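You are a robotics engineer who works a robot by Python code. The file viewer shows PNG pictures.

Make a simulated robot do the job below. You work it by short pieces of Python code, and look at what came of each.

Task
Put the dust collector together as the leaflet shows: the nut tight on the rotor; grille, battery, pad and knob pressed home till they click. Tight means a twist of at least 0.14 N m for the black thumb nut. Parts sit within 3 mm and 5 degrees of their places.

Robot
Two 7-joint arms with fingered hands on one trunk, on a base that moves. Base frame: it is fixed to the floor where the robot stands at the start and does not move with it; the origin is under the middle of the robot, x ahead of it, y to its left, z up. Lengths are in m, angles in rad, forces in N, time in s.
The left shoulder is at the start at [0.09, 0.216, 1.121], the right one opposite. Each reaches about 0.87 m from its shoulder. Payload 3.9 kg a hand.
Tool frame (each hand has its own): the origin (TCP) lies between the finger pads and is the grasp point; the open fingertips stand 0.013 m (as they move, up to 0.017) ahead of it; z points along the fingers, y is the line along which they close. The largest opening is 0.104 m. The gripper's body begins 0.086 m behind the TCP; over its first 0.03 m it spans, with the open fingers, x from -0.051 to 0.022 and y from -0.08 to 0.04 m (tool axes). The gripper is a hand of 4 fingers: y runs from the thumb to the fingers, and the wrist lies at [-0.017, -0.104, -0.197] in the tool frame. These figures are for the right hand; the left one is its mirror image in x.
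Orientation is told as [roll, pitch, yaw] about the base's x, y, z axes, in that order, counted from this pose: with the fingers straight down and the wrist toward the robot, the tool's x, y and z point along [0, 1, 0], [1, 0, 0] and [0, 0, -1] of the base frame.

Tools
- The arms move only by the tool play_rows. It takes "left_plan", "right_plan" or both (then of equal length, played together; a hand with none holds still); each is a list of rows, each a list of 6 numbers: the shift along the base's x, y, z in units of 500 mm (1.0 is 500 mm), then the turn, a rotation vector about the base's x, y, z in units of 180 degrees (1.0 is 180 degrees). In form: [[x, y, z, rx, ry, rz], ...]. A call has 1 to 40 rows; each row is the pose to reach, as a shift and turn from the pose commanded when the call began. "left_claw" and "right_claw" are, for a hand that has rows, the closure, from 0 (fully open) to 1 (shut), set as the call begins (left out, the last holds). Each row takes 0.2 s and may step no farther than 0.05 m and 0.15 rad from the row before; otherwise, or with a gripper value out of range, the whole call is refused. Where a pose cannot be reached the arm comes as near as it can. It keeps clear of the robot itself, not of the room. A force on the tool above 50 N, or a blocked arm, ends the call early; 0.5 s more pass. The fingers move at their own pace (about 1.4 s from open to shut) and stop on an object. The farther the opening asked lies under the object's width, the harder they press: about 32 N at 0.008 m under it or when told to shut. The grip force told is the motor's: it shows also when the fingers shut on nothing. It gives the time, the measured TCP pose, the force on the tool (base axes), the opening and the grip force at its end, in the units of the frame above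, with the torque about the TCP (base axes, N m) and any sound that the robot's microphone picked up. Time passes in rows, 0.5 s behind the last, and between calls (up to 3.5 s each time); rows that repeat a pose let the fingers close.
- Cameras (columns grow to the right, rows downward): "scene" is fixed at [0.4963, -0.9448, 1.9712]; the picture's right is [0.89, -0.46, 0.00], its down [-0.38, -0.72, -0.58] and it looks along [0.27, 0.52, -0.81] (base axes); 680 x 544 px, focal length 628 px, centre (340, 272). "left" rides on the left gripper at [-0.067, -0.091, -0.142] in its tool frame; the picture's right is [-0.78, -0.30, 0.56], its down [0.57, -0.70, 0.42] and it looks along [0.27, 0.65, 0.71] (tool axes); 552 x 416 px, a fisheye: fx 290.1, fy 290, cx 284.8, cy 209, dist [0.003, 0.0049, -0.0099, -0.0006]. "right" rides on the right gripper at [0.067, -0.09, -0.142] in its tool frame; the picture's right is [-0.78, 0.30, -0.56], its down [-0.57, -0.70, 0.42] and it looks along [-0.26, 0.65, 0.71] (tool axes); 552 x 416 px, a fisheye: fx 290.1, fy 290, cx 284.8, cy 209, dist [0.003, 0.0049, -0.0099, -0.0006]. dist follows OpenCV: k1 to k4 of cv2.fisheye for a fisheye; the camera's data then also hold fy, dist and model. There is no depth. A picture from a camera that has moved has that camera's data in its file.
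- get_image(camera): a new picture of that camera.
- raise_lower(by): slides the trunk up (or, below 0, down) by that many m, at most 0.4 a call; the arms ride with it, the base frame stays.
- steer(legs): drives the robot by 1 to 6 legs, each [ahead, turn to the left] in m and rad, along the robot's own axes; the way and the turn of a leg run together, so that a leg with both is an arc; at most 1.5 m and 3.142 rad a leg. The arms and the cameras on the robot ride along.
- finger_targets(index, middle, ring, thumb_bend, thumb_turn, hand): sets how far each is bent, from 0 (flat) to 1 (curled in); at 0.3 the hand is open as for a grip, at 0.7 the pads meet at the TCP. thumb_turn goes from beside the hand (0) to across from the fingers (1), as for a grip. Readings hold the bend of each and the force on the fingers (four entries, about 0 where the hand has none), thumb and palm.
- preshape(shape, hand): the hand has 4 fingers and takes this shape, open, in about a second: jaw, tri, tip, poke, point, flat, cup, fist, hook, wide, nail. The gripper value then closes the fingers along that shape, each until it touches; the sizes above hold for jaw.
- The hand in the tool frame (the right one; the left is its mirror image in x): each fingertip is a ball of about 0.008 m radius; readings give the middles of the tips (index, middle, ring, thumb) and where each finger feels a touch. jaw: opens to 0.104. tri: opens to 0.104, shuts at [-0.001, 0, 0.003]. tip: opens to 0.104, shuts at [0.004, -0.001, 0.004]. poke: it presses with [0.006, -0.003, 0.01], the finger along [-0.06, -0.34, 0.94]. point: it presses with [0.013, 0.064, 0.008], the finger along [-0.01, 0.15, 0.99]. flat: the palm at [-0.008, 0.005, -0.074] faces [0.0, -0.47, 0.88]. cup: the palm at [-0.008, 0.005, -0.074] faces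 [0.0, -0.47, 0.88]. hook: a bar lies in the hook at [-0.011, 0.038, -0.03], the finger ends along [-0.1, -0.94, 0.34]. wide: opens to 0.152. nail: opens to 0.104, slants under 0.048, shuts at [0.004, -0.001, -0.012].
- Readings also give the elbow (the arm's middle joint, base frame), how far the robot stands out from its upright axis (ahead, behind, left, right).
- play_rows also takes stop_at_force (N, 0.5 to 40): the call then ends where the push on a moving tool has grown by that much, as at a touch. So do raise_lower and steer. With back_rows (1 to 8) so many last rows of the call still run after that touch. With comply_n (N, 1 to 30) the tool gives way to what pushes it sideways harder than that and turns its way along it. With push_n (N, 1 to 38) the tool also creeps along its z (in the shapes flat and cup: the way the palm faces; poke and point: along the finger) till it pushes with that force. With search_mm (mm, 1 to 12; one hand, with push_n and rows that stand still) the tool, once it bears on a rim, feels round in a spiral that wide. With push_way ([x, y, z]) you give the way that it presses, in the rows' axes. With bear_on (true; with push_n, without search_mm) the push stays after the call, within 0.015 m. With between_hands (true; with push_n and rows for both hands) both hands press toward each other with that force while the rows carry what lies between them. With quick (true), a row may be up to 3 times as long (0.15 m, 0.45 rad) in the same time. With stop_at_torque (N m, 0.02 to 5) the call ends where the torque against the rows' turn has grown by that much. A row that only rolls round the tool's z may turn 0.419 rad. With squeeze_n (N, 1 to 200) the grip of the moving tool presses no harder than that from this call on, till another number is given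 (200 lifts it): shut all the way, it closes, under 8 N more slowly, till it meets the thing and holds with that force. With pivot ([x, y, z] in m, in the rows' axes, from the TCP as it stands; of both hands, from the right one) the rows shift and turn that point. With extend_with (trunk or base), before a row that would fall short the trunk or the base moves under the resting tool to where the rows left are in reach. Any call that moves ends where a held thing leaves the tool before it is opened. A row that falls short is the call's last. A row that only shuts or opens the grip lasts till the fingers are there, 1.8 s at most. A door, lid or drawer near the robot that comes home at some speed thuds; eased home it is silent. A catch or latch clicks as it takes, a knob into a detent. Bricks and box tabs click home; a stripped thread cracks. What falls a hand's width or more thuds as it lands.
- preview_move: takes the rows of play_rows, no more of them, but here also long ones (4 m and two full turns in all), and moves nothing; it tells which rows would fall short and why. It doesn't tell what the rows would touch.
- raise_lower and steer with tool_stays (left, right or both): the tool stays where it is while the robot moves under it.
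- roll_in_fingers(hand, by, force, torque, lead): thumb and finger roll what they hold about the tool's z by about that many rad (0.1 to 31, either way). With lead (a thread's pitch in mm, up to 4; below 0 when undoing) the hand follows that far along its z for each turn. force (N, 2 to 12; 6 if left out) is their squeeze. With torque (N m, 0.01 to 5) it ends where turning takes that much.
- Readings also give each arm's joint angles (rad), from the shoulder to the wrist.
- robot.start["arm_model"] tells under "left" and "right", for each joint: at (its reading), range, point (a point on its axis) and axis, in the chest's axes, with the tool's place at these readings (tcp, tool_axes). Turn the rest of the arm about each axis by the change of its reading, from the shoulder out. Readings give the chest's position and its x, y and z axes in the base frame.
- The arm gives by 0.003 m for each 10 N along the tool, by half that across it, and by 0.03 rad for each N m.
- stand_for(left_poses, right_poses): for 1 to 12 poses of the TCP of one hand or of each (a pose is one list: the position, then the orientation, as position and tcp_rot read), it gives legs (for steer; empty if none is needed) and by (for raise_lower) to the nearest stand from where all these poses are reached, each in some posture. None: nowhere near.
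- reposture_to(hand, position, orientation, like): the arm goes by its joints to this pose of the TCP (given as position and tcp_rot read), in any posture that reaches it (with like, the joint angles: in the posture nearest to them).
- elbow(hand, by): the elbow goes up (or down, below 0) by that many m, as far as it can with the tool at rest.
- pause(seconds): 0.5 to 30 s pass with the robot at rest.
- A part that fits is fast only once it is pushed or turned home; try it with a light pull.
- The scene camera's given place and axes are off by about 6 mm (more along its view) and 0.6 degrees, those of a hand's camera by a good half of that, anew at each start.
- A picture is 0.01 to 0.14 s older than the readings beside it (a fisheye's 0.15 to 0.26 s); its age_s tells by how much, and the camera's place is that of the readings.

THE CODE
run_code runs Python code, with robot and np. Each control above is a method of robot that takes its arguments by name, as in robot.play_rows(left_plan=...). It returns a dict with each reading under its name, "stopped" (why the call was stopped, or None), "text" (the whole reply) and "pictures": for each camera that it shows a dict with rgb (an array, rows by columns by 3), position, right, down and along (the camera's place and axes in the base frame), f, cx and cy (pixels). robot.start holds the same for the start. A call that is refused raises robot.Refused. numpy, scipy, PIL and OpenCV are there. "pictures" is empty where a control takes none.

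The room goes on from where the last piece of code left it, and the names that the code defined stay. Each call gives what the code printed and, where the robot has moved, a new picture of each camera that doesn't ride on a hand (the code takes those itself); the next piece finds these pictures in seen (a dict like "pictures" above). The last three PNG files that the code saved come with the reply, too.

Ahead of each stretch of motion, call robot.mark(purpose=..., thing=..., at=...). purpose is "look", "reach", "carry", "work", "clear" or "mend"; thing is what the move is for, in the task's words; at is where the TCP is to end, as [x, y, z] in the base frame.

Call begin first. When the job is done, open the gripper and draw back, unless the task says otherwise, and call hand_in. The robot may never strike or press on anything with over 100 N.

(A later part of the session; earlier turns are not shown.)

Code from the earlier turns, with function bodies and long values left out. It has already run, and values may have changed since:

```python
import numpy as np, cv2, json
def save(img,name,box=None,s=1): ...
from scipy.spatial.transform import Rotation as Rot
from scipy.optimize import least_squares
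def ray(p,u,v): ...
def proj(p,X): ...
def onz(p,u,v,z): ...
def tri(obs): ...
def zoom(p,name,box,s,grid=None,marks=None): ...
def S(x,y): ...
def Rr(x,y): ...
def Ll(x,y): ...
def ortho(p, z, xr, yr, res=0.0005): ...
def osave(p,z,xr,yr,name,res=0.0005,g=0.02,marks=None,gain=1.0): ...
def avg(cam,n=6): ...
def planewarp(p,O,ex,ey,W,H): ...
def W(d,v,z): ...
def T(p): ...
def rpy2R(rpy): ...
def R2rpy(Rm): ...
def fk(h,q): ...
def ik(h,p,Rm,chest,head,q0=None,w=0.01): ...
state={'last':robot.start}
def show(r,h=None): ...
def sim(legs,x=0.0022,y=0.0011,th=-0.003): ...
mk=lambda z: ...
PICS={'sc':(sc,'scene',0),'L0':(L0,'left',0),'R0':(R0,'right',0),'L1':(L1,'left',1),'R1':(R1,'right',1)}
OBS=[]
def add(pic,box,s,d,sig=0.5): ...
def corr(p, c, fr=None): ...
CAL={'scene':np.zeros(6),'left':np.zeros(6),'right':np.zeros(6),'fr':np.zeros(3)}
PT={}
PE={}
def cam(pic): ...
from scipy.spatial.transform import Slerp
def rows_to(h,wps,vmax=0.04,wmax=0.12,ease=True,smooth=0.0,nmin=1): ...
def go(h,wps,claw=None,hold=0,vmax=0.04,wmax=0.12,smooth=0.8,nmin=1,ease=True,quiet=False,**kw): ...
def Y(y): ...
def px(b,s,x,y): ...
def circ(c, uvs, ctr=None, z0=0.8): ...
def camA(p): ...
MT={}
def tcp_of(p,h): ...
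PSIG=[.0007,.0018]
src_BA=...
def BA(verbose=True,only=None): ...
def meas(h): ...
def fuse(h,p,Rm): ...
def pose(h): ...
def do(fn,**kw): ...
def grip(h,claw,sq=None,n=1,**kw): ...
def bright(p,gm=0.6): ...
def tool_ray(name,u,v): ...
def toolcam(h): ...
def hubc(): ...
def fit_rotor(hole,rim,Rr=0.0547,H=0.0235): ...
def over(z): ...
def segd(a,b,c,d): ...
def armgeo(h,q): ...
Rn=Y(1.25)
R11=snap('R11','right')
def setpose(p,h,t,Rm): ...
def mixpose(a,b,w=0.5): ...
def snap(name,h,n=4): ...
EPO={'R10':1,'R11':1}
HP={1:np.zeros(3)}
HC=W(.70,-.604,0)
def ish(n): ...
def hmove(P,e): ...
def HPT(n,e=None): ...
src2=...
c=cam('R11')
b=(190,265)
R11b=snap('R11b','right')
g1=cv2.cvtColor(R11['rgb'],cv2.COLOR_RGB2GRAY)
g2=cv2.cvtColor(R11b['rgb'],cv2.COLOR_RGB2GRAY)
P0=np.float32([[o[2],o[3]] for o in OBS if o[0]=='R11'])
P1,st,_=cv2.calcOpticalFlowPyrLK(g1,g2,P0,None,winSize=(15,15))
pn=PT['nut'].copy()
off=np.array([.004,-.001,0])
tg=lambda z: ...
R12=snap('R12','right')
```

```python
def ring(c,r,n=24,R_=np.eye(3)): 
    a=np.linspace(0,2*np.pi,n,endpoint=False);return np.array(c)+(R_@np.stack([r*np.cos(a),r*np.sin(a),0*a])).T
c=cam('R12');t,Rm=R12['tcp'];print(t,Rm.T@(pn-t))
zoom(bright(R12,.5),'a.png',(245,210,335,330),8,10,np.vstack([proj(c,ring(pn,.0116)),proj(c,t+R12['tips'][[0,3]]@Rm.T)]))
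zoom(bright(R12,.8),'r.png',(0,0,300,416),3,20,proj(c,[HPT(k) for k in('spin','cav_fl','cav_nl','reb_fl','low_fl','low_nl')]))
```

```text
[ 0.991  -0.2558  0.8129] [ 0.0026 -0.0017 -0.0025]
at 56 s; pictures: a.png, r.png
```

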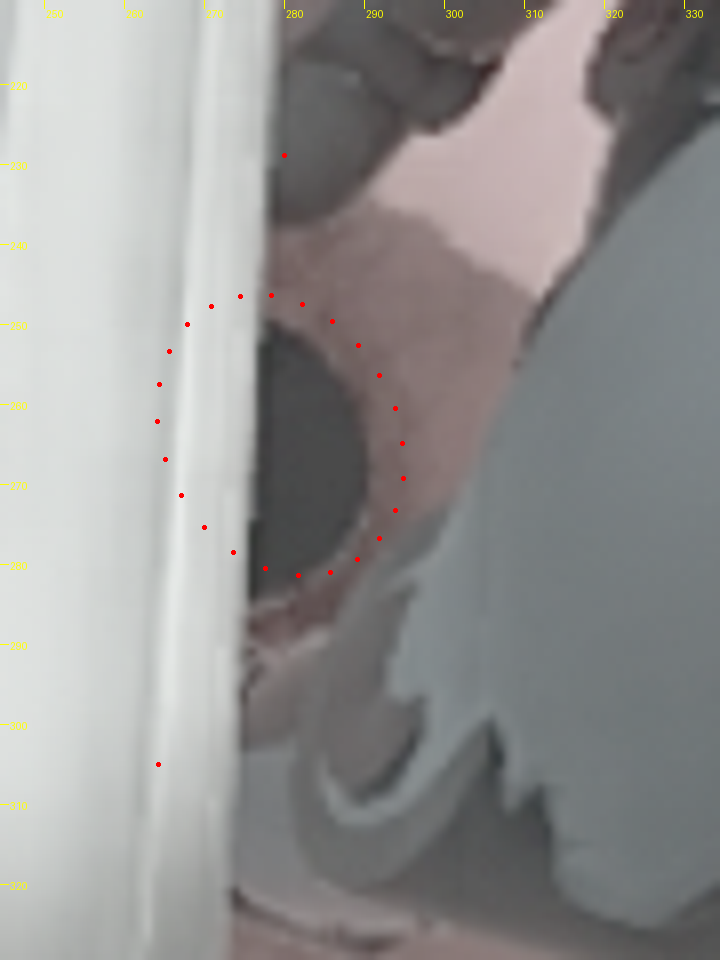

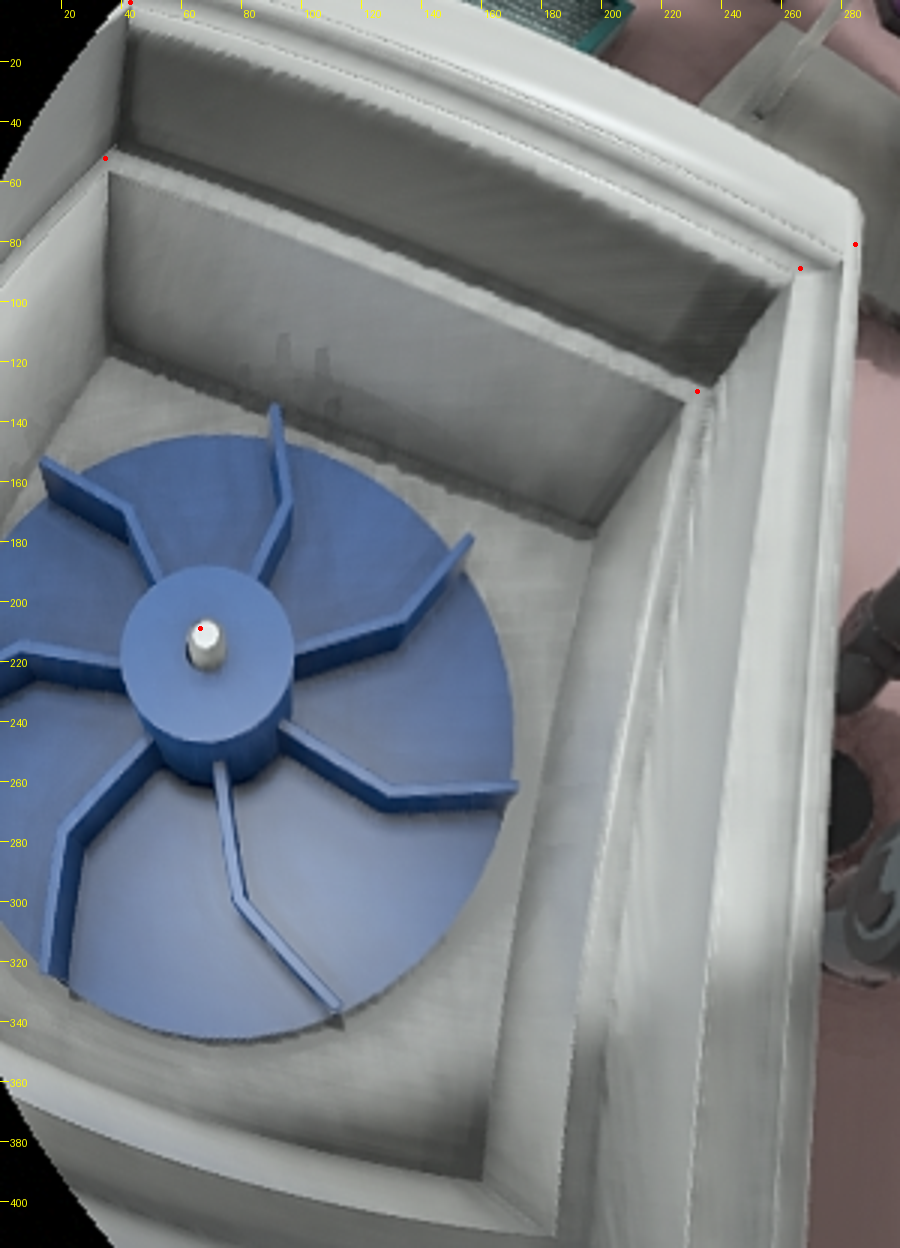

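```python
R12b=snap('R12b','right');print(R12b['age_s'],R12b['tcp_raw'][0],R12['tcp_raw'][0])
g1=cv2.cvtColor(R12['rgb'],cv2.COLOR_RGB2GRAY);g2=cv2.cvtColor(R12b['rgb'],cv2.COLOR_RGB2GRAY)
P0=np.float32([[68,212],[228,133],[36,56],[165,180]])
P1,st,_=cv2.calcOpticalFlowPyrLK(g1,g2,P0,None,winSize=(15,15));print(P1-P0)
c=cam('R12b');t,Rm=R12b['tcp']
zoom(bright(R12b,.5),'a.png',(245,210,335,330),8,10,np.vstack([proj(c,ring(pn,.0116)),proj(c,t+R12['tips'][[0,3]]@Rm.T)]))
```

```text
0.236 [ 0.9914 -0.2558  0.8128] [ 0.9914 -0.2558  0.8128]
[[ 0.0014  0.0011]
 [-0.0766 -0.0594]
 [-0.0088 -0.0661]
 [-0.0919 -0.5568]]
at 56 s; pictures: a.png
```

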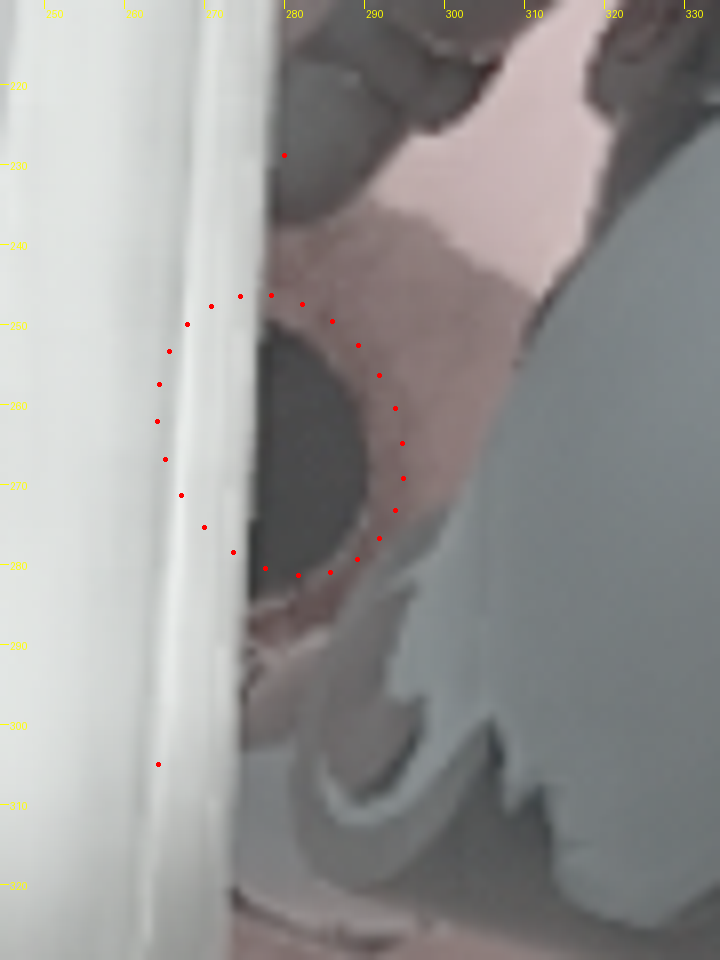

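```python
del PICS['R12b']
add('R12',(0,0),3,dict(spin=(205,634),cav_fl=(793,280),reb_fl=(843,263),low_fl=(686,402),low_nl=(108,171),low_fr=(556,1236)),0.6)
def solve_pose(name,sig=(.005,.005)):
    ob=[o for o in OBS if o[0]==name and o[1] in PT];p,h,_=PICS[name];e=EPO.get(name,0)
    P=np.array([hmove(PT[o[1]],e) if ish(o[1]) else PT[o[1]] for o in ob]);uv=np.array([o[2:4] for o in ob])
    def mkc(x):
        q=dict(p);setpose(q,h,p['tcp'][0]+x[:3],Rot.from_rotvec(x[3:]).as_matrix()@p['tcp'][1]);return corr(q,CAL[h])
    s=least_squares(lambda x:np.r_[((proj(mkc(x),P)-uv)/.6).ravel(),x[:3]/sig[0],x[3:]/sig[1]],np.zeros(6),x_scale=.001)
    return s.x,mkc(s.x),np.round(s.fun[:-6]*.6,1)
x,c,res=solve_pose('R12');print(x,res)
b=(245,210)
edge=[px(b,8,*q) for q in [(265,320),(325,355),(362,420),(370,480),(350,550),(300,590)]]
for z in (.8135,.8155):
    P=np.array([onz(c,*u,z) for u in edge]);s=least_squares(lambda q:np.linalg.norm(P[:,:2]-q,axis=1)-.0116,pn[:2]);print(z,s.x,s.fun, Rm.T@(np.r_[s.x,z]-t-x[:3]))
print(solve_pose('R10')[0],solve_pose('R11')[0],solve_pose('R7')[0])
```

```text
[ 0.0003 -0.0007  0.0043  0.0026 -0.0039  0.0011] [-0.2  0.3 -1.1  1.   0.2 -1.4  0.9  0.1  0.3 -0.1]
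0.8135 [ 0.9897 -0.257 ] [ 0.0001  0.0004 -0.     -0.0003 -0.      0.0004] [ 0.0017 -0.0005  0.0037]
0.8155 [ 0.9887 -0.2584] [-0.      0.0003 -0.     -0.0003 -0.0001  0.0003] [ 0.0027 -0.0019  0.0017]
[-0.0029 -0.0015 -0.0052 -0.0025  0.0029 -0.007 ] [ 0.0002 -0.0004  0.002   0.0018  0.0012  0.0045] [ 0.0001  0.0003  0.0007 -0.0004 -0.0044  0.0012]
at 56 s; pictures: none, as the robot has not moved
```

```python
OBS[:]=[o for o in OBS if o[0]!='R12']
sh=Rm@np.array([-.0018,0,-.001])
r=do('play_rows',right_plan=[[float(a) for a in np.r_[sh/.5,0,0,0]]]*6,right_claw=1.0,squeeze_n=10);show(r,'right')
R13=snap('R13','right');c=cam('R13');t,Rm=R13['tcp']
zoom(bright(R13,.5),'a.png',(245,210,335,330),8,10,np.vstack([proj(c,ring(pn,.0116)),proj(c,t+R13['tips'][[0,3]]@Rm.T)]))
```

```text
t 57.7 stopped: None
right pos [0.9918, -0.256, 0.8149] T [ 0.8424 -0.5827  0.8149] rot [-0.004, -0.001, 1.606] F [0.2, -0.1, -0.5] M [-0.03, -0.01, -0.01] gap 0.0209 grip 10.1
   q [0.552, 0.611, -0.414, 1.283, 1.288, -1.23, -1.004] ff [8.6, 0.0, 0.0, 0.1, 8.6, 0.0] tips [[0.0076, 0.0154, 0.0036], [-0.011, -0.0034, -0.0508], [-0.0303, -0.0068, -0.0593], [-0.0008, -0.02, 0.0029]]
  * left_mean force [0.19, 0.0, 0.08]
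  * right_mean force [0.03, 0.21, 0.24]
  * right_touch [[0.0067, 0.0097, 0.0045], None, None, [0.0006, -0.0141, 0.0024]]
  * right joints allow a turn about the tool's z of [3.316, -0.698]
at 58 s; pictures: scene, a.png
```

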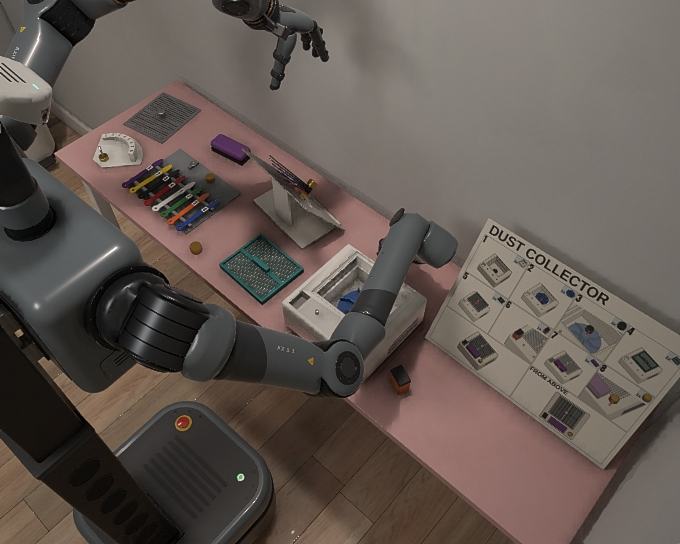

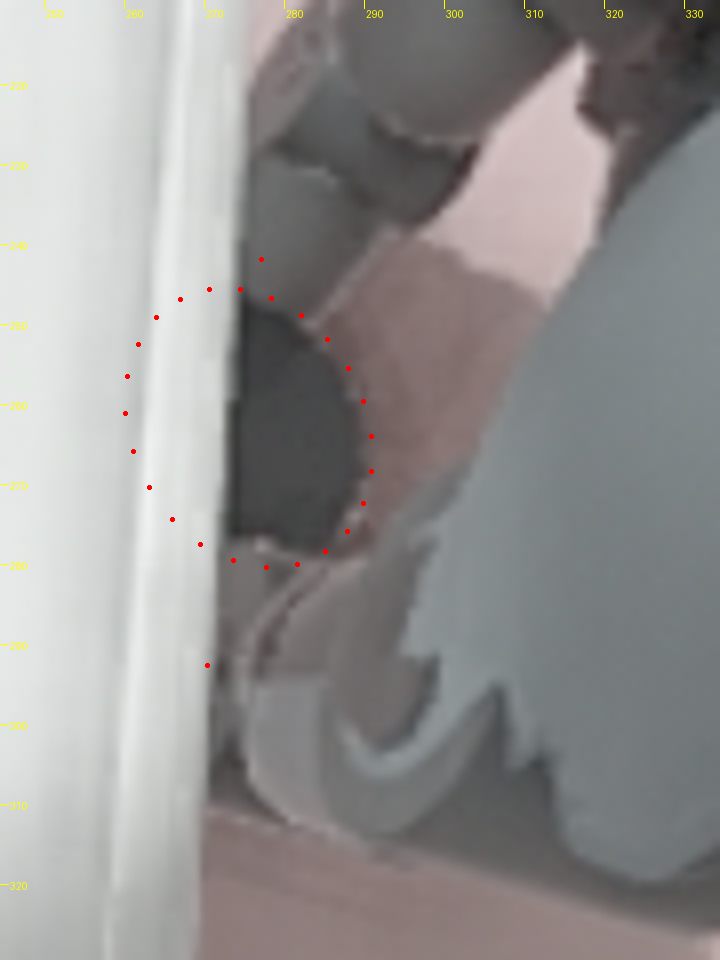

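```python
def rows_to(h,wps,vmax=0.04,wmax=0.12,ease=True,smooth=0.0,nmin=1):
    p0,Rr0=pose(h)
    P=[p0]+[np.array(w[0],float) for w in wps];Rs=[Rr0]
    for w in wps: Rs.append(w[1] if w[1] is not None else Rs[-1])
    seg=[max(np.linalg.norm(P[i+1]-P[i])/vmax,np.linalg.norm(Rot.from_matrix(Rs[i+1]@Rs[i].T).as_rotvec())/wmax,1e-3) for i in range(len(wps))]
    s=np.r_[0,np.cumsum(seg)];tot=s[-1];sl=Slerp(s,Rot.from_matrix(np.array(Rs)));P=np.array(P)
    n=max(int(np.ceil(tot+(2.4 if ease and tot>1.2 else 0))),nmin)
    w=np.ones(n)
    if ease and n>=4: w[0]=.5;w[-1]=.06;w[-2]=.3;w[-3]=min(w[-3],.75)
    ss=np.cumsum(w)/w.sum()*tot
    def at(x): return np.array([np.interp(x,s,P[:,k]) for k in range(3)])
    rows=[]
    for x in ss:
        x=min(x,tot);hw=min(smooth,x,tot-x)
        p=np.mean([at(y) for y in np.linspace(x-hw,x+hw,9)],0)
        rv=Rot.from_matrix(sl(x).as_matrix()@Rr0.T).as_rotvec()
        rows.append([float(a) for a in np.r_[(p-p0)/.5,rv/np.pi]])
    return rows
robot.mark(purpose='carry',thing='black thumb nut',at=[0.882,-0.319,0.86])
off=np.array([.0036,-.0022,0]);spn=HPT('spin');Rn2=Y(.75)
tg=lambda z:np.r_[spn[:2],z]-Rn2@off
p,_=pose('right')
r=go('right',[(np.r_[p[:2],0.90],None),(W(.815,-.587,.94),Y(1.15)),(W(.73,-.602,.94),Y(.8)),(tg(.915),Rn2),(tg(.885),Rn2)],vmax=0.03,smooth=0.6)
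R14=snap('R14','right');c=cam('R14');t,Rm=R14['tcp']
save(bright(R14,.8)['rgb'],'r.png',None,2)
zoom(bright(R14,.5),'a.png',(225,210,335,330),8,10,np.vstack([proj(c,ring(t+Rm@(off+[0,0,-.0005]),.0116)),proj(c,spn)]))
```

```text
t 60.6 stopped: None
right pos [0.8843, -0.3184, 0.8838] T [ 0.72   -0.6042  0.8838] rot [0.004, 0.0, 1.106] F [0.5, 1.1, -0.3] M [0.0, 0.0, 0.01] gap 0.0207 grip 9.7
   q [-0.014, 0.805, -0.211, 2.119, 0.934, -1.161, -0.206] ff [9.1, 0.0, 0.1, 0.1, 9.1, 0.1] tips [[0.0076, 0.0154, 0.0036], [-0.0113, -0.0028, -0.0578], [-0.0302, -0.0038, -0.064], [0.0002, -0.0202, 0.0036]]
  * right_touch [[0.0075, 0.0096, 0.0035], None, None, [0.002, -0.0145, 0.0032]]
  * right joints allow a turn about the tool's z of [2.269, -3.316]
at 61 s; pictures: scene, r.png, a.png
```

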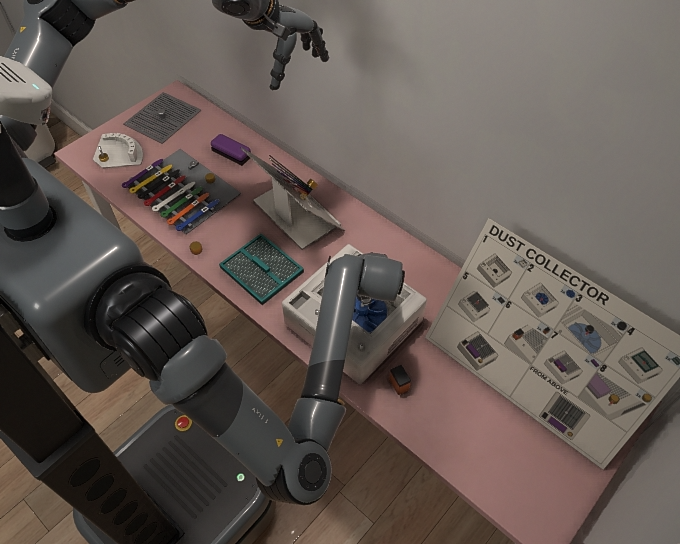

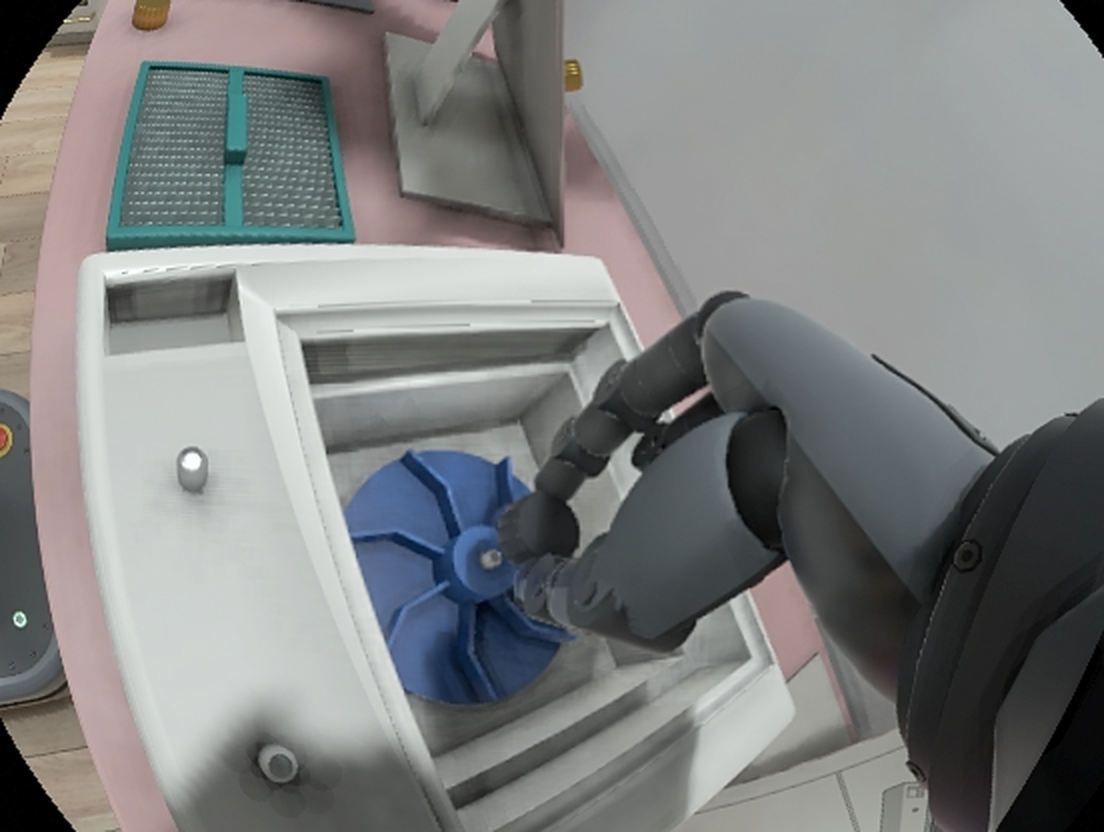

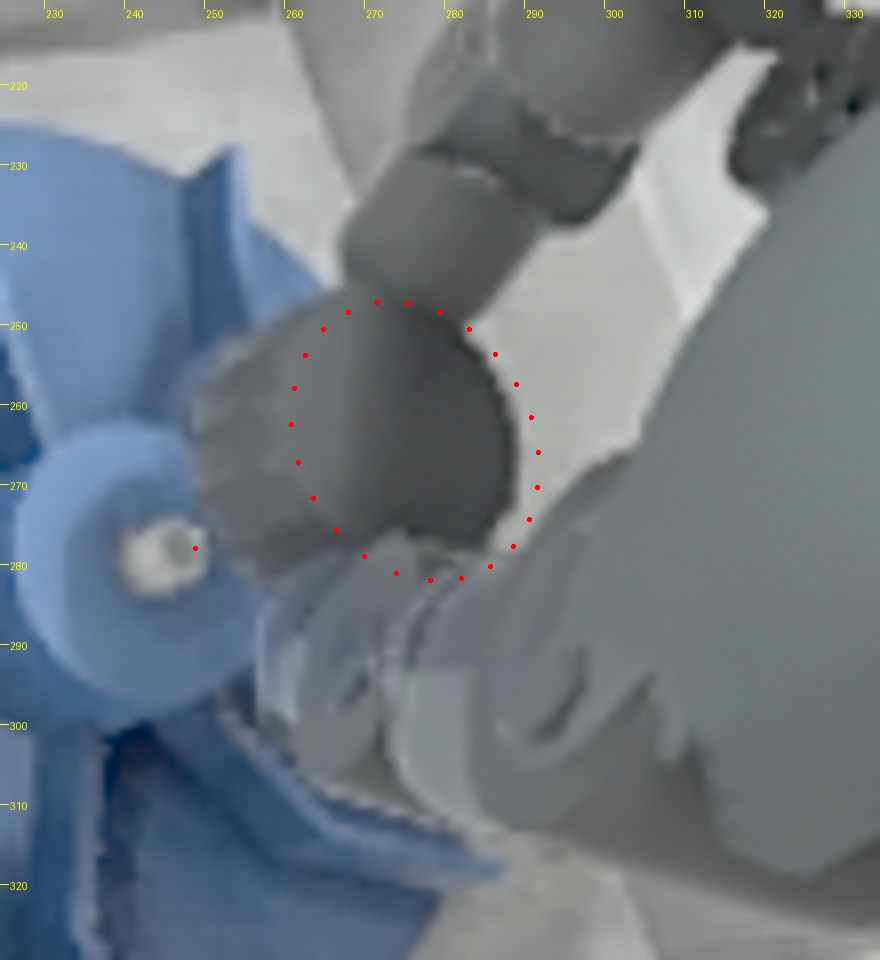

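```python
b=(225,210)
add('R14',b,8,dict(spin=(180,548)),0.3)
add('R14',(0,0),2,dict(stud1=(191,461),stud2=(280,765),cav_fl=(606,322),cav_nl=(300,339),reb_nl=(275,310),reb_fl=(617,302),filt_nl=(142,62),filt_fl=(329,78),filt_fr=(353,233),filt_nr=(107,236),stand=(402,191),well_a=(104,277),well_c=(106,356),well_b=(238,269)),0.9)
OBS[:]=[o for o in OBS if o[0]!='R10' or True]
BA(only=['spin'])
x,c,res=solve_pose('R14',(.001,.002));print(x,res)
tc=toolcam('right')
top=[px(b,8,*q) for q in [(380,287),(440,305),(490,365),(518,460),(497,535)]]
bot=[px(b,8,*q) for q in [(192,410),(194,465),(222,535),(268,581)]]
def f(x):
    n=Rot.from_rotvec([x[3],x[4],0]).apply([0,0,1.]);res=[]
    for pts_,cc,rr in((top,x[:3],.0116),(bot,x[:3]+.016*n,.012)):
        for u in pts_:
            o,d=ray(tc,*u);P=o+d*((cc-o)@n)/(d@n);res.append((np.linalg.norm(P-cc)-rr)/.0003)
    return np.r_[res,(x[0]-.0043)/.0007,(x[1]+.0023)/.0007,x[3]/.05,x[4]/.05]
s=least_squares(f,[.004,-.002,0,0,0]);print(s.x,np.round(s.fun,1))
nn=Rot.from_rotvec([s.x[3],s.x[4],0]).apply([0,0,1.]);nb=s.x[:3]+.016*nn;print('nut bottom',nb)
t,Rm=R14['tcp'];t=t+x[:3];print(t,pose('right')[0])
for z in (t[2]-HPT('spin')[2]+dz for dz in(-.001,0,.001)): print('spindle in tool',onz(tc,*px(b,8,180,548),z))
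```

```text
rms 0.6134132703993366
 bad R7 cav_fl [ 0.4058 -1.1768]
scene [ 0.0024 -0.0001 -0.0004  0.0048  0.0002 -0.0003]
left [ 0.0011  0.0011 -0.0003 -0.0051  0.0006 -0.0011]
right [ 0.0017 -0.0005 -0.0065  0.0001 -0.0012 -0.0038]
fr [-0.0018 -0.0048  0.0066]
HP {1: array([0.0013, 0.    , 0.0051])}
spin [ 0.8802 -0.3189  0.8437] T [ 0.716  -0.6032  0.8437] sd [0.9 0.8 1.4]
[ 0.0005 -0.0005  0.0007 -0.0007  0.0008  0.0016] [-0.1 -0.3  0.1 -0.4  0.4 -0.2  0.5  0.9 -0.4 -0.4 -0.   0.1  0.4  0.1
 -0.5 -0.4 -0.8 -0.7  0.5  1.2 -0.3  0.9  0.2 -0.4 -0.1 -0.7  0.2 -0.
 -0.6  0.3]
[ 0.0045 -0.0009  0.0026 -0.1923 -0.0582] [ 1.2  0.1 -3.2 -1.2  1.7  0.7 -1.6 -2.1 -0.6  0.3  2.  -3.8 -1.2]
nut bottom [0.0036 0.0022 0.0183]
[ 0.8859 -0.3199  0.8846] [ 0.8858 -0.3185  0.8848]
spindle in tool [ 0.0046 -0.0017  0.04  ]
spindle in tool [ 0.0043 -0.0012  0.041 ]
spindle in tool [ 0.0039 -0.0007  0.042 ]
at 61 s; pictures: none, as the robot has not moved
```

```python
for H in (.012,.014,.016):
  def f(x):
    n=Rot.from_rotvec([x[3],x[4],0]).apply([0,0,1.]);res=[]
    for pts_,cc,rr in((top,x[:3],x[5]),(bot,x[:3]+H*n,x[5]+.0005)):
        for u in pts_:
            o,d=ray(tc,*u);P=o+d*((cc-o)@n)/(d@n);res.append((np.linalg.norm(P-cc)-rr)/.0003)
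    return np.r_[res,(x[0]-.0043)/.0007,(x[1]+.0023)/.0007,x[3]/.1,x[4]/.1,(x[5]-.0116)/.0004]
  s=least_squares(f,[.004,-.002,0,0,0,.0116]);print(H,s.x,np.round(s.fun,1))
R14h=avg('right',12)
g=R14h['rgb'].astype(float).mean(2);g=np.clip((g-10)/60,0,1)**.8*255
g=np.repeat(g.astype(np.uint8)[:,:,None],3,2)
zoom(g,'a.png',(240,235,300,295),14,10,np.vstack([proj(tc,ring([.0045,-.0023,0.001],.0116,36)),proj(tc,ring([.0045,-.0023,.015],.012,36))]))
```

```text
0.012 [ 0.005  -0.0019 -0.0004  0.0215  0.108   0.0117] [-0.2  0.4 -0.9  0.3  0.6  1.   0.2 -0.3 -0.9  1.1  0.6  0.2  1.1  0.3]
0.014 [ 0.0048 -0.0016 -0.0019  0.1026  0.1703  0.0112] [ 0.1  0.  -1.   0.1  0.8  0.7  0.1 -0.5 -1.2  0.7  0.9  1.   1.7 -1.1]
0.016 [ 0.005  -0.0017  0.0016 -0.2255 -0.0626  0.0114] [ 1.9  0.6 -2.8 -0.8  2.1  0.9 -1.2 -1.4  0.3  0.9  0.8 -2.3 -0.6 -0.5]
at 61 s; pictures: a.png
```

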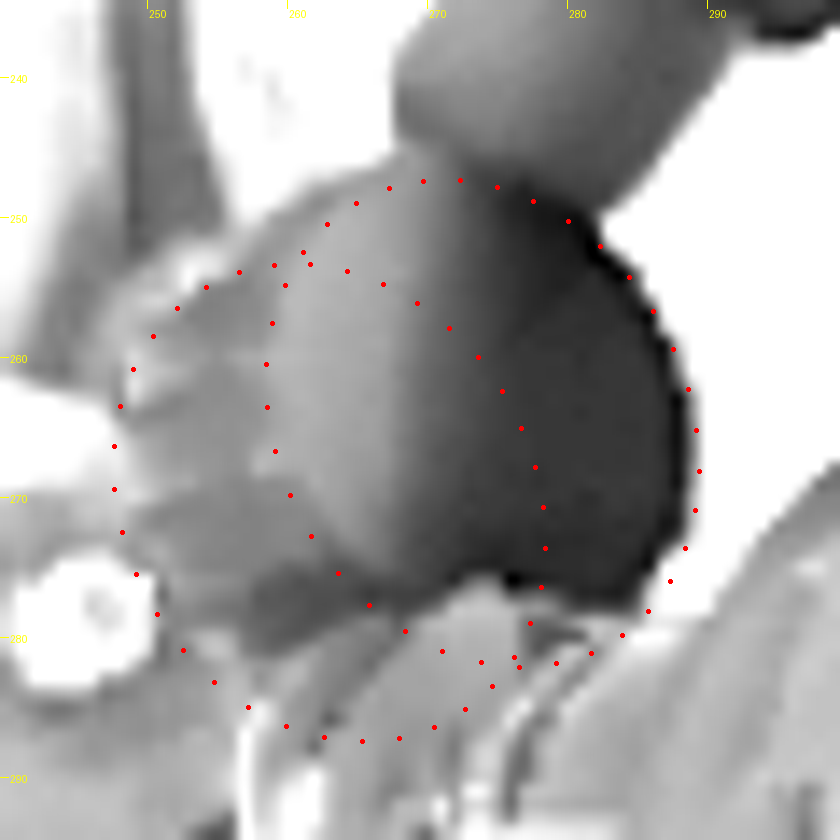

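```python
p,Rm=pose('right');p2=p+Rm@np.array([-.0007,.0003,0])
r=go('right',[(np.r_[p2[:2],0.868],None),(np.r_[p2[:2],0.849],None)],vmax=0.005,ease=False,smooth=0,stop_at_force=2.5)
R15=snap('R15','right')
zoom(bright(R15,.5),'a.png',(225,210,335,330),8,10)
```

```text
t 62.6 stopped: stopped in row 8 (right hand): the force on the tool changed by as much as was asked; the commanded pose now lies on the row's line, as far along as the tool got
right pos [0.8851, -0.3174, 0.859] T [ 0.7211 -0.6035  0.859 ] rot [0.004, 0.0, 1.106] F [0.0, 0.7, 0.4] M [-0.01, -0.01, 0.02] gap 0.0207 grip 10.3
   q [-0.021, 0.766, -0.241, 2.066, 0.901, -1.122, -0.246] ff [9.0, 0.0, 0.0, 0.1, 9.0, 0.1] tips [[0.0076, 0.0154, 0.0036], [-0.0113, -0.0028, -0.0578], [-0.0302, -0.0038, -0.064], [0.0002, -0.0202, 0.0036]]
  * right_touch [[0.0063, 0.0095, 0.0038], None, None, [0.0016, -0.0141, 0.0035]]
  * right joints allow a turn about the tool's z of [2.443, -3.316]
  * stopped in row 8 (right hand) the force on the tool changed by as much as was asked; the commanded pose now lies on the row's line, as far along as the tool got
at 63 s; pictures: scene, a.png
```

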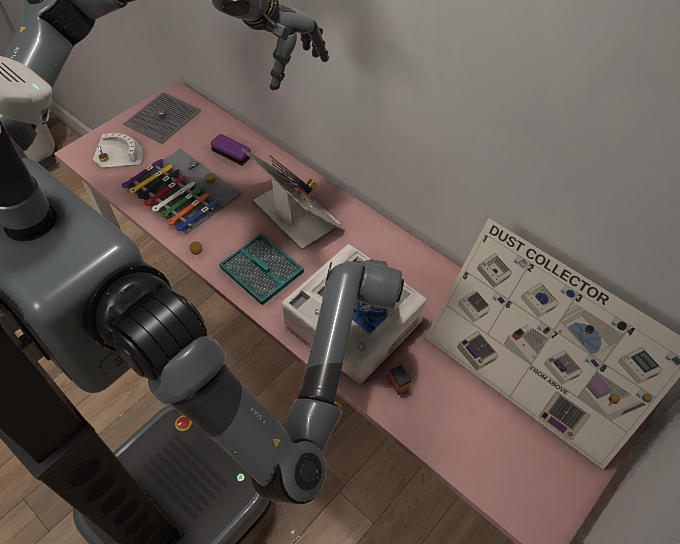

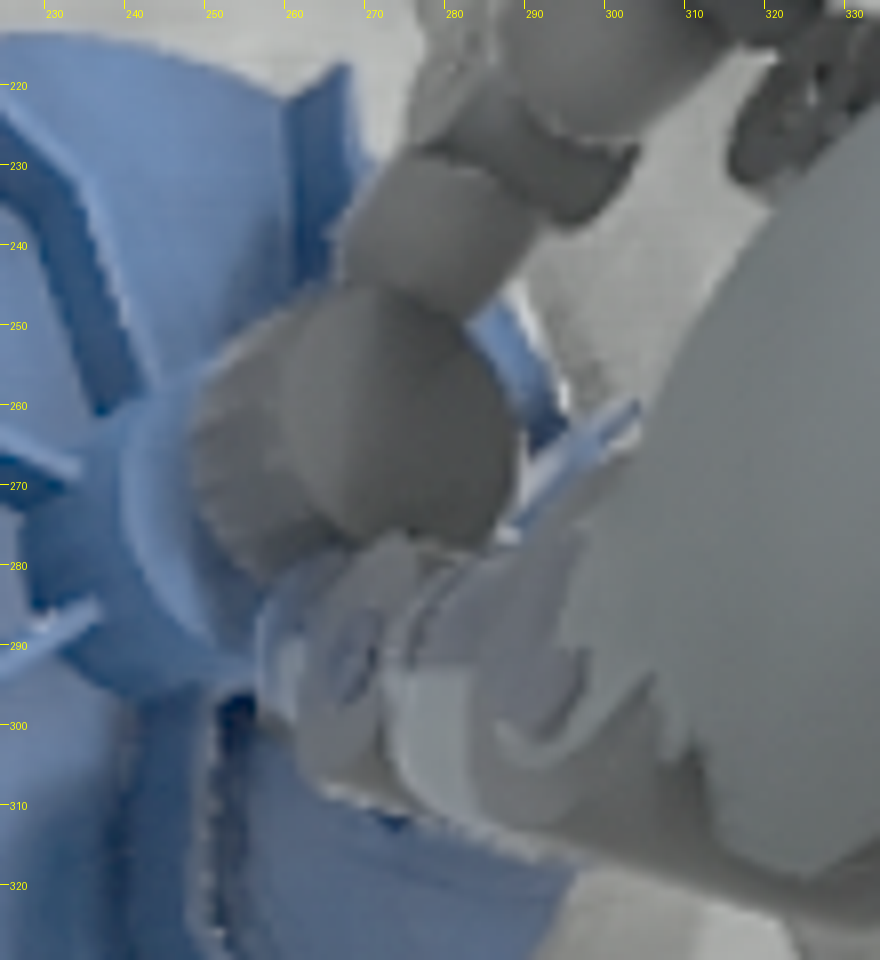

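```python
robot.mark(purpose='work',thing='black thumb nut',at=[0.885,-0.318,0.852])
r=do('play_rows',right_plan=[[0.]*6]*5,push_n=4);show(r,'right')
R16=snap('R16','right')
zoom(bright(R16,.5),'a.png',(225,210,335,330),8,10)
```

```text
t 63.8 stopped: None
right pos [0.8861, -0.3175, 0.8583] T [ 0.722  -0.6039  0.8583] rot [0.002, -0.001, 1.106] F [-0.1, 0.0, 3.7] M [0.01, 0.03, 0.02] gap 0.0207 grip 9.9
   q [-0.024, 0.766, -0.239, 2.066, 0.901, -1.119, -0.248] ff [9.7, 0.0, 0.0, 0.1, 9.2, 0.0] tips [[0.0076, 0.0154, 0.0036], [-0.0113, -0.0028, -0.0578], [-0.0302, -0.0038, -0.064], [0.0002, -0.0202, 0.0036]]
  * left_mean force [0.04, 0.32, -0.07]
  * right_mean force [-0.13, 0.32, 3.24]
  * right_touch [[0.0065, 0.0111, 0.0046], None, None, [0.0018, -0.0138, 0.0019]]
  * right joints allow a turn about the tool's z of [2.443, -3.316]
at 64 s; pictures: scene, a.png
```

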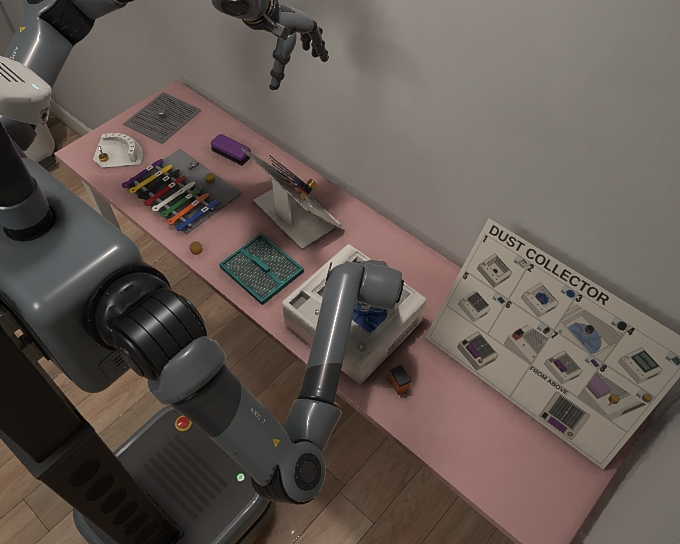

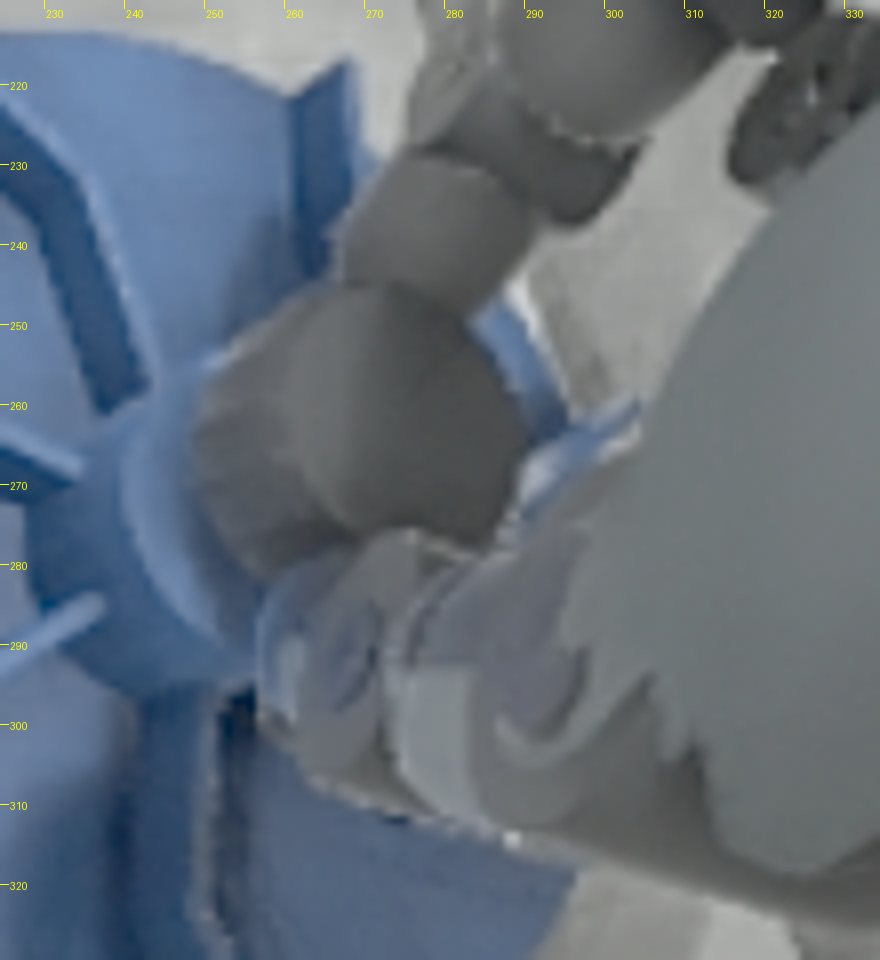

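```python
R16h=avg('right',12)
g=(255*np.clip(R16h['rgb']/130.,0,1)**.7).astype(np.uint8)
t,Rm=R16['tcp'];spt=Rm.T@(HPT('spin')-t);print(t,spt)
hubz=t[2]-0.8375
zoom(g,'a.png',(220,235,300,305),13,10,np.vstack([proj(tc,ring([spt[0],spt[1],hubz],.014,36)),proj(tc,ring([spt[0],spt[1],0],.0116,36))]))
zoom(bright(R16,.8),'r.png',(40,80,350,416),3.5,20,proj(cam('R16'),[HPT(k) for k in('stud1','stud2','cav_fl','cav_nl','reb_fl','reb_nl','low_fl','well_a','well_b','well_c')]))
```

```text
[ 0.8854 -0.3178  0.8583] [ 0.0031 -0.0027  0.0147]
at 64 s; pictures: a.png, r.png
```

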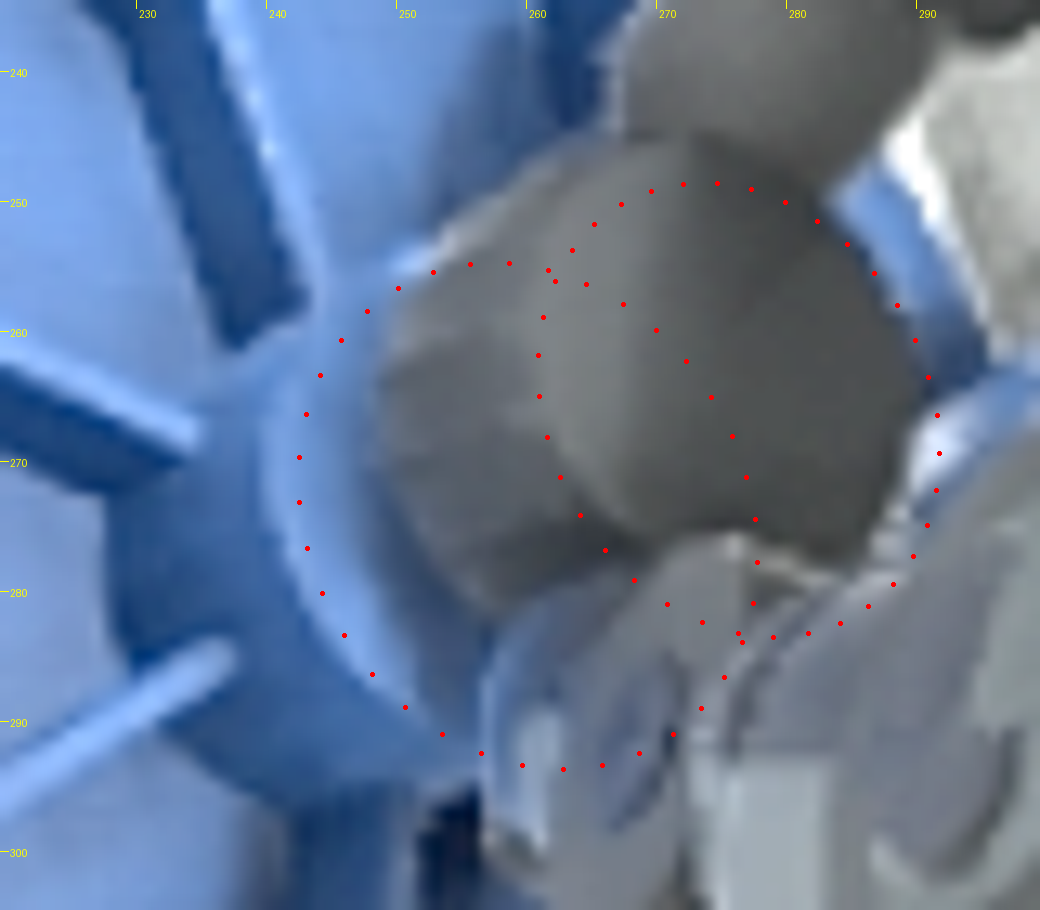

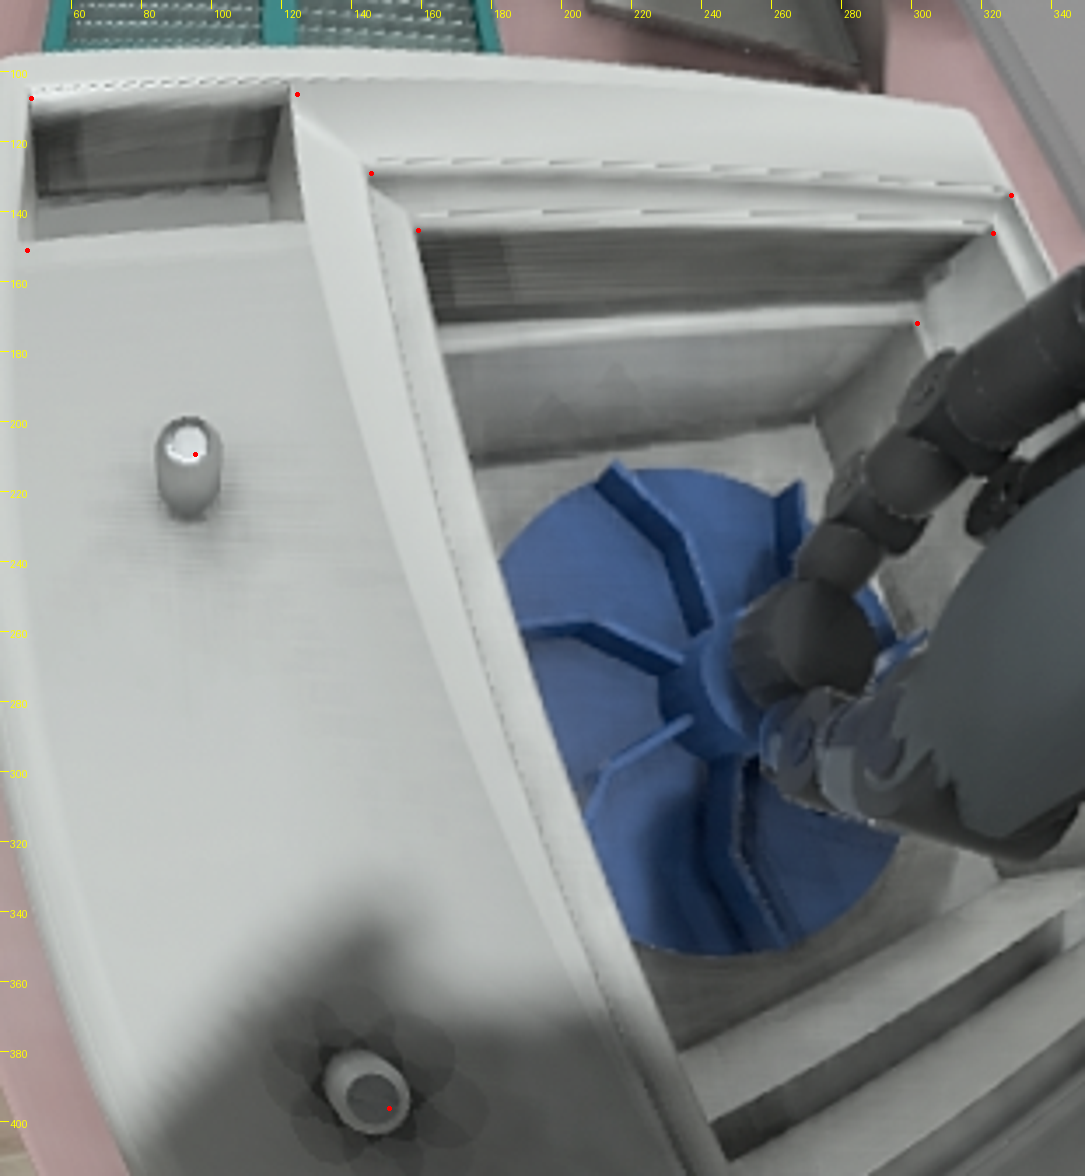

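```python
p,Rm=pose('right');piv=Rm@np.array([.0044,-.0017,0.007])
n=11;ang=1.5
rows=[[0,0,0,0,0,float(-ang*(i+1)/n/np.pi)] for i in range(n)]
print(robot.preview_move(right_plan=rows)['text'])
r=do('play_rows',right_plan=rows,pivot=[float(a) for a in piv],push_n=3,push_way=[0,0,-1],stop_at_torque=0.15);show(r,'right')
R17=snap('R17','right')
zoom(bright(R17,.5),'a.png',(205,190,355,350),6,10)
```

```text
every row is in reach
right fingertips at the last pose, as now bent (base frame): [[0.903, -0.317, 0.853], [0.88, -0.328, 0.915], [0.871, -0.345, 0.921], [0.868, -0.311, 0.854]]
t 66.5 stopped: None
right pos [0.8807, -0.3236, 0.8543] T [ 0.7148 -0.6078  0.8543] rot [-0.002, -0.002, -0.402] F [-3.4, -2.4, 2.2] M [0.01, 0.02, 0.04] gap 0.0205 grip 9.2
   q [-0.049, 0.176, -0.368, 1.967, -0.44, -1.58, 1.096] ff [8.1, 0.0, 0.1, 0.0, 10.9, 0.0] tips [[0.008, 0.0143, 0.0043], [-0.0113, -0.0028, -0.0578], [-0.0302, -0.0038, -0.064], [-0.0024, -0.0207, 0.0035]]
  * right_touch [[0.0067, 0.0105, 0.004], None, None, [0.0007, -0.0142, 0.0024]]
  * right joints allow a turn about the tool's z of [0.873, -4.887]
at 66 s; pictures: scene, a.png
```

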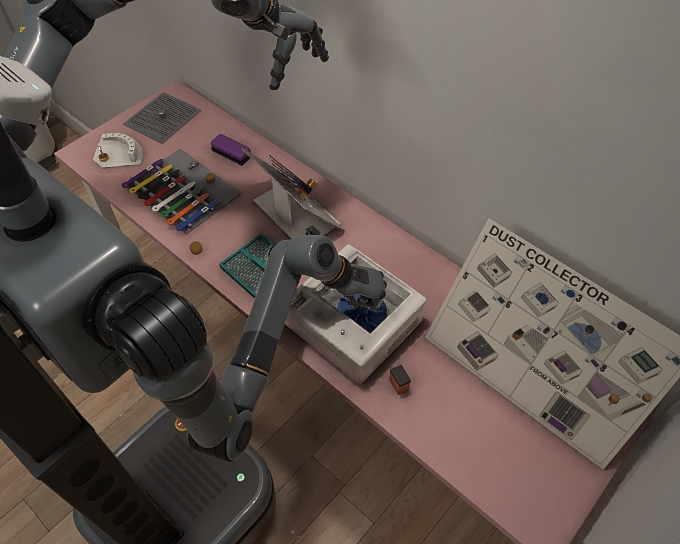

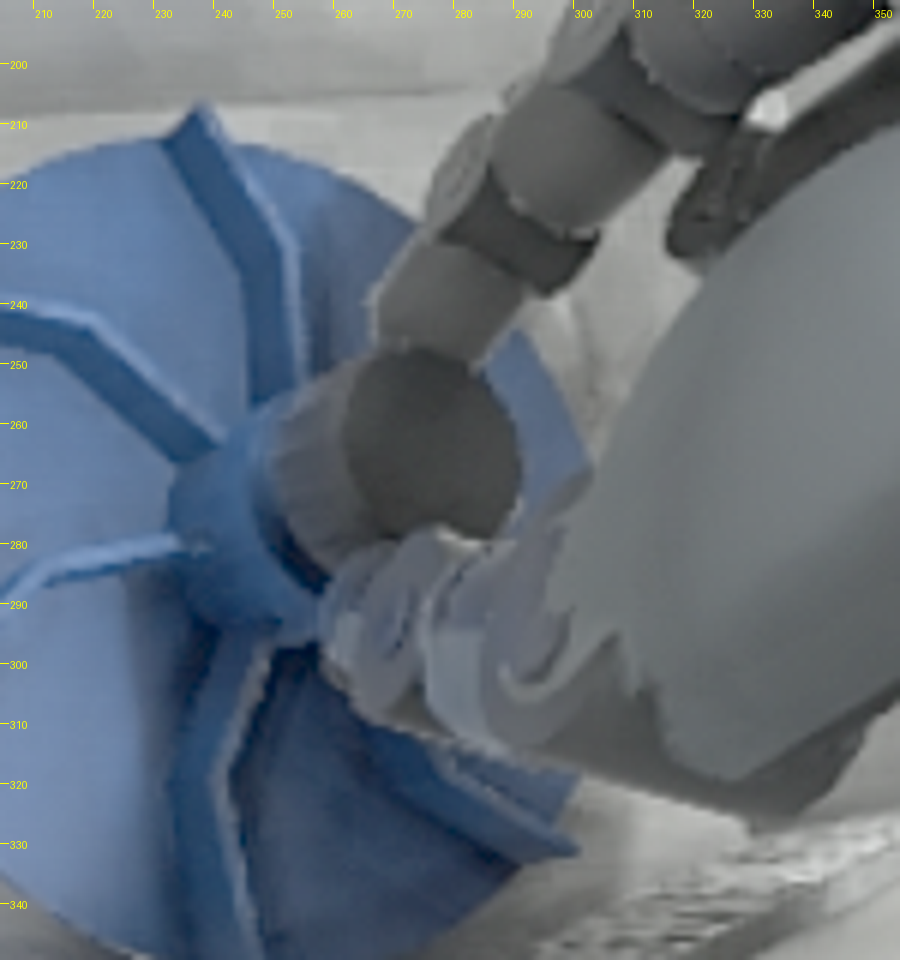

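```python
r=do('roll_in_fingers',hand='right',by=25.0,force=8,torque=0.2,lead=1.0);show(r,'right');print(r['text'])
R18=snap('R18','right')
zoom(bright(R18,.5),'a.png',(205,190,355,350),6,10)
```

```text
t 130.6 stopped: None
right pos [0.8778, -0.3174, 0.8543] T [ 0.7142 -0.601   0.8543] rot [0.018, -0.01, -0.944] F [0.8, -0.1, -0.3] M [-0.03, 0.0, -0.02] gap 0.0309 grip 0.1
   q [0.073, -0.033, -0.312, 1.759, -0.686, -1.815, 1.482] ff [0.0, 0.0, 0.1, 0.0, 0.1, 0.1] tips [[0.0091, 0.022, 0.0041], [-0.011, -0.0026, -0.0461], [-0.0298, -0.0077, -0.0541], [-0.0002, -0.0244, 0.0026]]
  * left_mean force [-0.28, 0.12, 0.01]
  * right_mean force [1.16, 0.31, -0.18]
  * fingers rolled 16.232
  * strokes 6
time_s: 130.6
left_position: [0.8803, -0.0474, 1.2574]
left_tcp_rot: [0.001, 0.0, 0.375]
left_ft_force: [0.1, 0.0, 0.7]
left_mean force: [-0.28, 0.12, 0.01]
left_moment: [0.01, 0.03, -0.01]
left_finger_gap: 0.1037
left_gripper_force: 0.1
left_shape: jaw
left_bend: [0.3, 0.3, 0.3, 0.3, 0.98]
left_finger forces: [0.0, 0.0, 0.0, 0.0, 0.1, 0.1]
left_fingertips: [[-0.0112, 0.0587, 0.003], [0.0109, 0.0599, 0.0041], [0.0355, 0.0602, 0.0006], [-0.0001, -0.0603, 0.0012]]
left_joint angles: [1.773, 0.873, -1.101, 1.449, -1.812, 1.548, -2.192]
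left_elbow: [0.5324, 0.1527, 1.3646]
right_position: [0.8778, -0.3174, 0.8543]
right_tcp_rot: [0.018, -0.01, -0.944]
right_ft_force: [0.8, -0.1, -0.3]
right_mean force: [1.16, 0.31, -0.18]
right_moment: [-0.03, 0.0, -0.02]
right_finger_gap: 0.0309
right_gripper_force: 0.1
right_shape: tip
right_bend: [0.59, 0.93, 0.95, 0.58, 1.0]
right_finger forces: [0.0, 0.0, 0.1, 0.0, 0.1, 0.1]
right_fingertips: [[0.0091, 0.022, 0.0041], [-0.011, -0.0026, -0.0461], [-0.0298, -0.0077, -0.0541], [-0.0002, -0.0244, 0.0026]]
right_joint angles: [0.073, -0.033, -0.312, 1.759, -0.686, -1.815, 1.482]
right_elbow: [0.5205, -0.4208, 0.9516]
trunk travel left (down, up): [-0.691, 0.249]
robot x, y, heading: [0.3356, -0.2729, 0.375]
stands out: [0.668, 0.238, 0.396, 0.286]
chest position: [0.335, -0.2738, 1.2376]
chest axes: [[0.9306, 0.3661, -0.0002], [-0.3661, 0.9306, 0.0], [0.0002, 0.0001, 1.0]]
fingers rolled: 16.232
strokes: 6
at 131 s; pictures: scene, a.png
```

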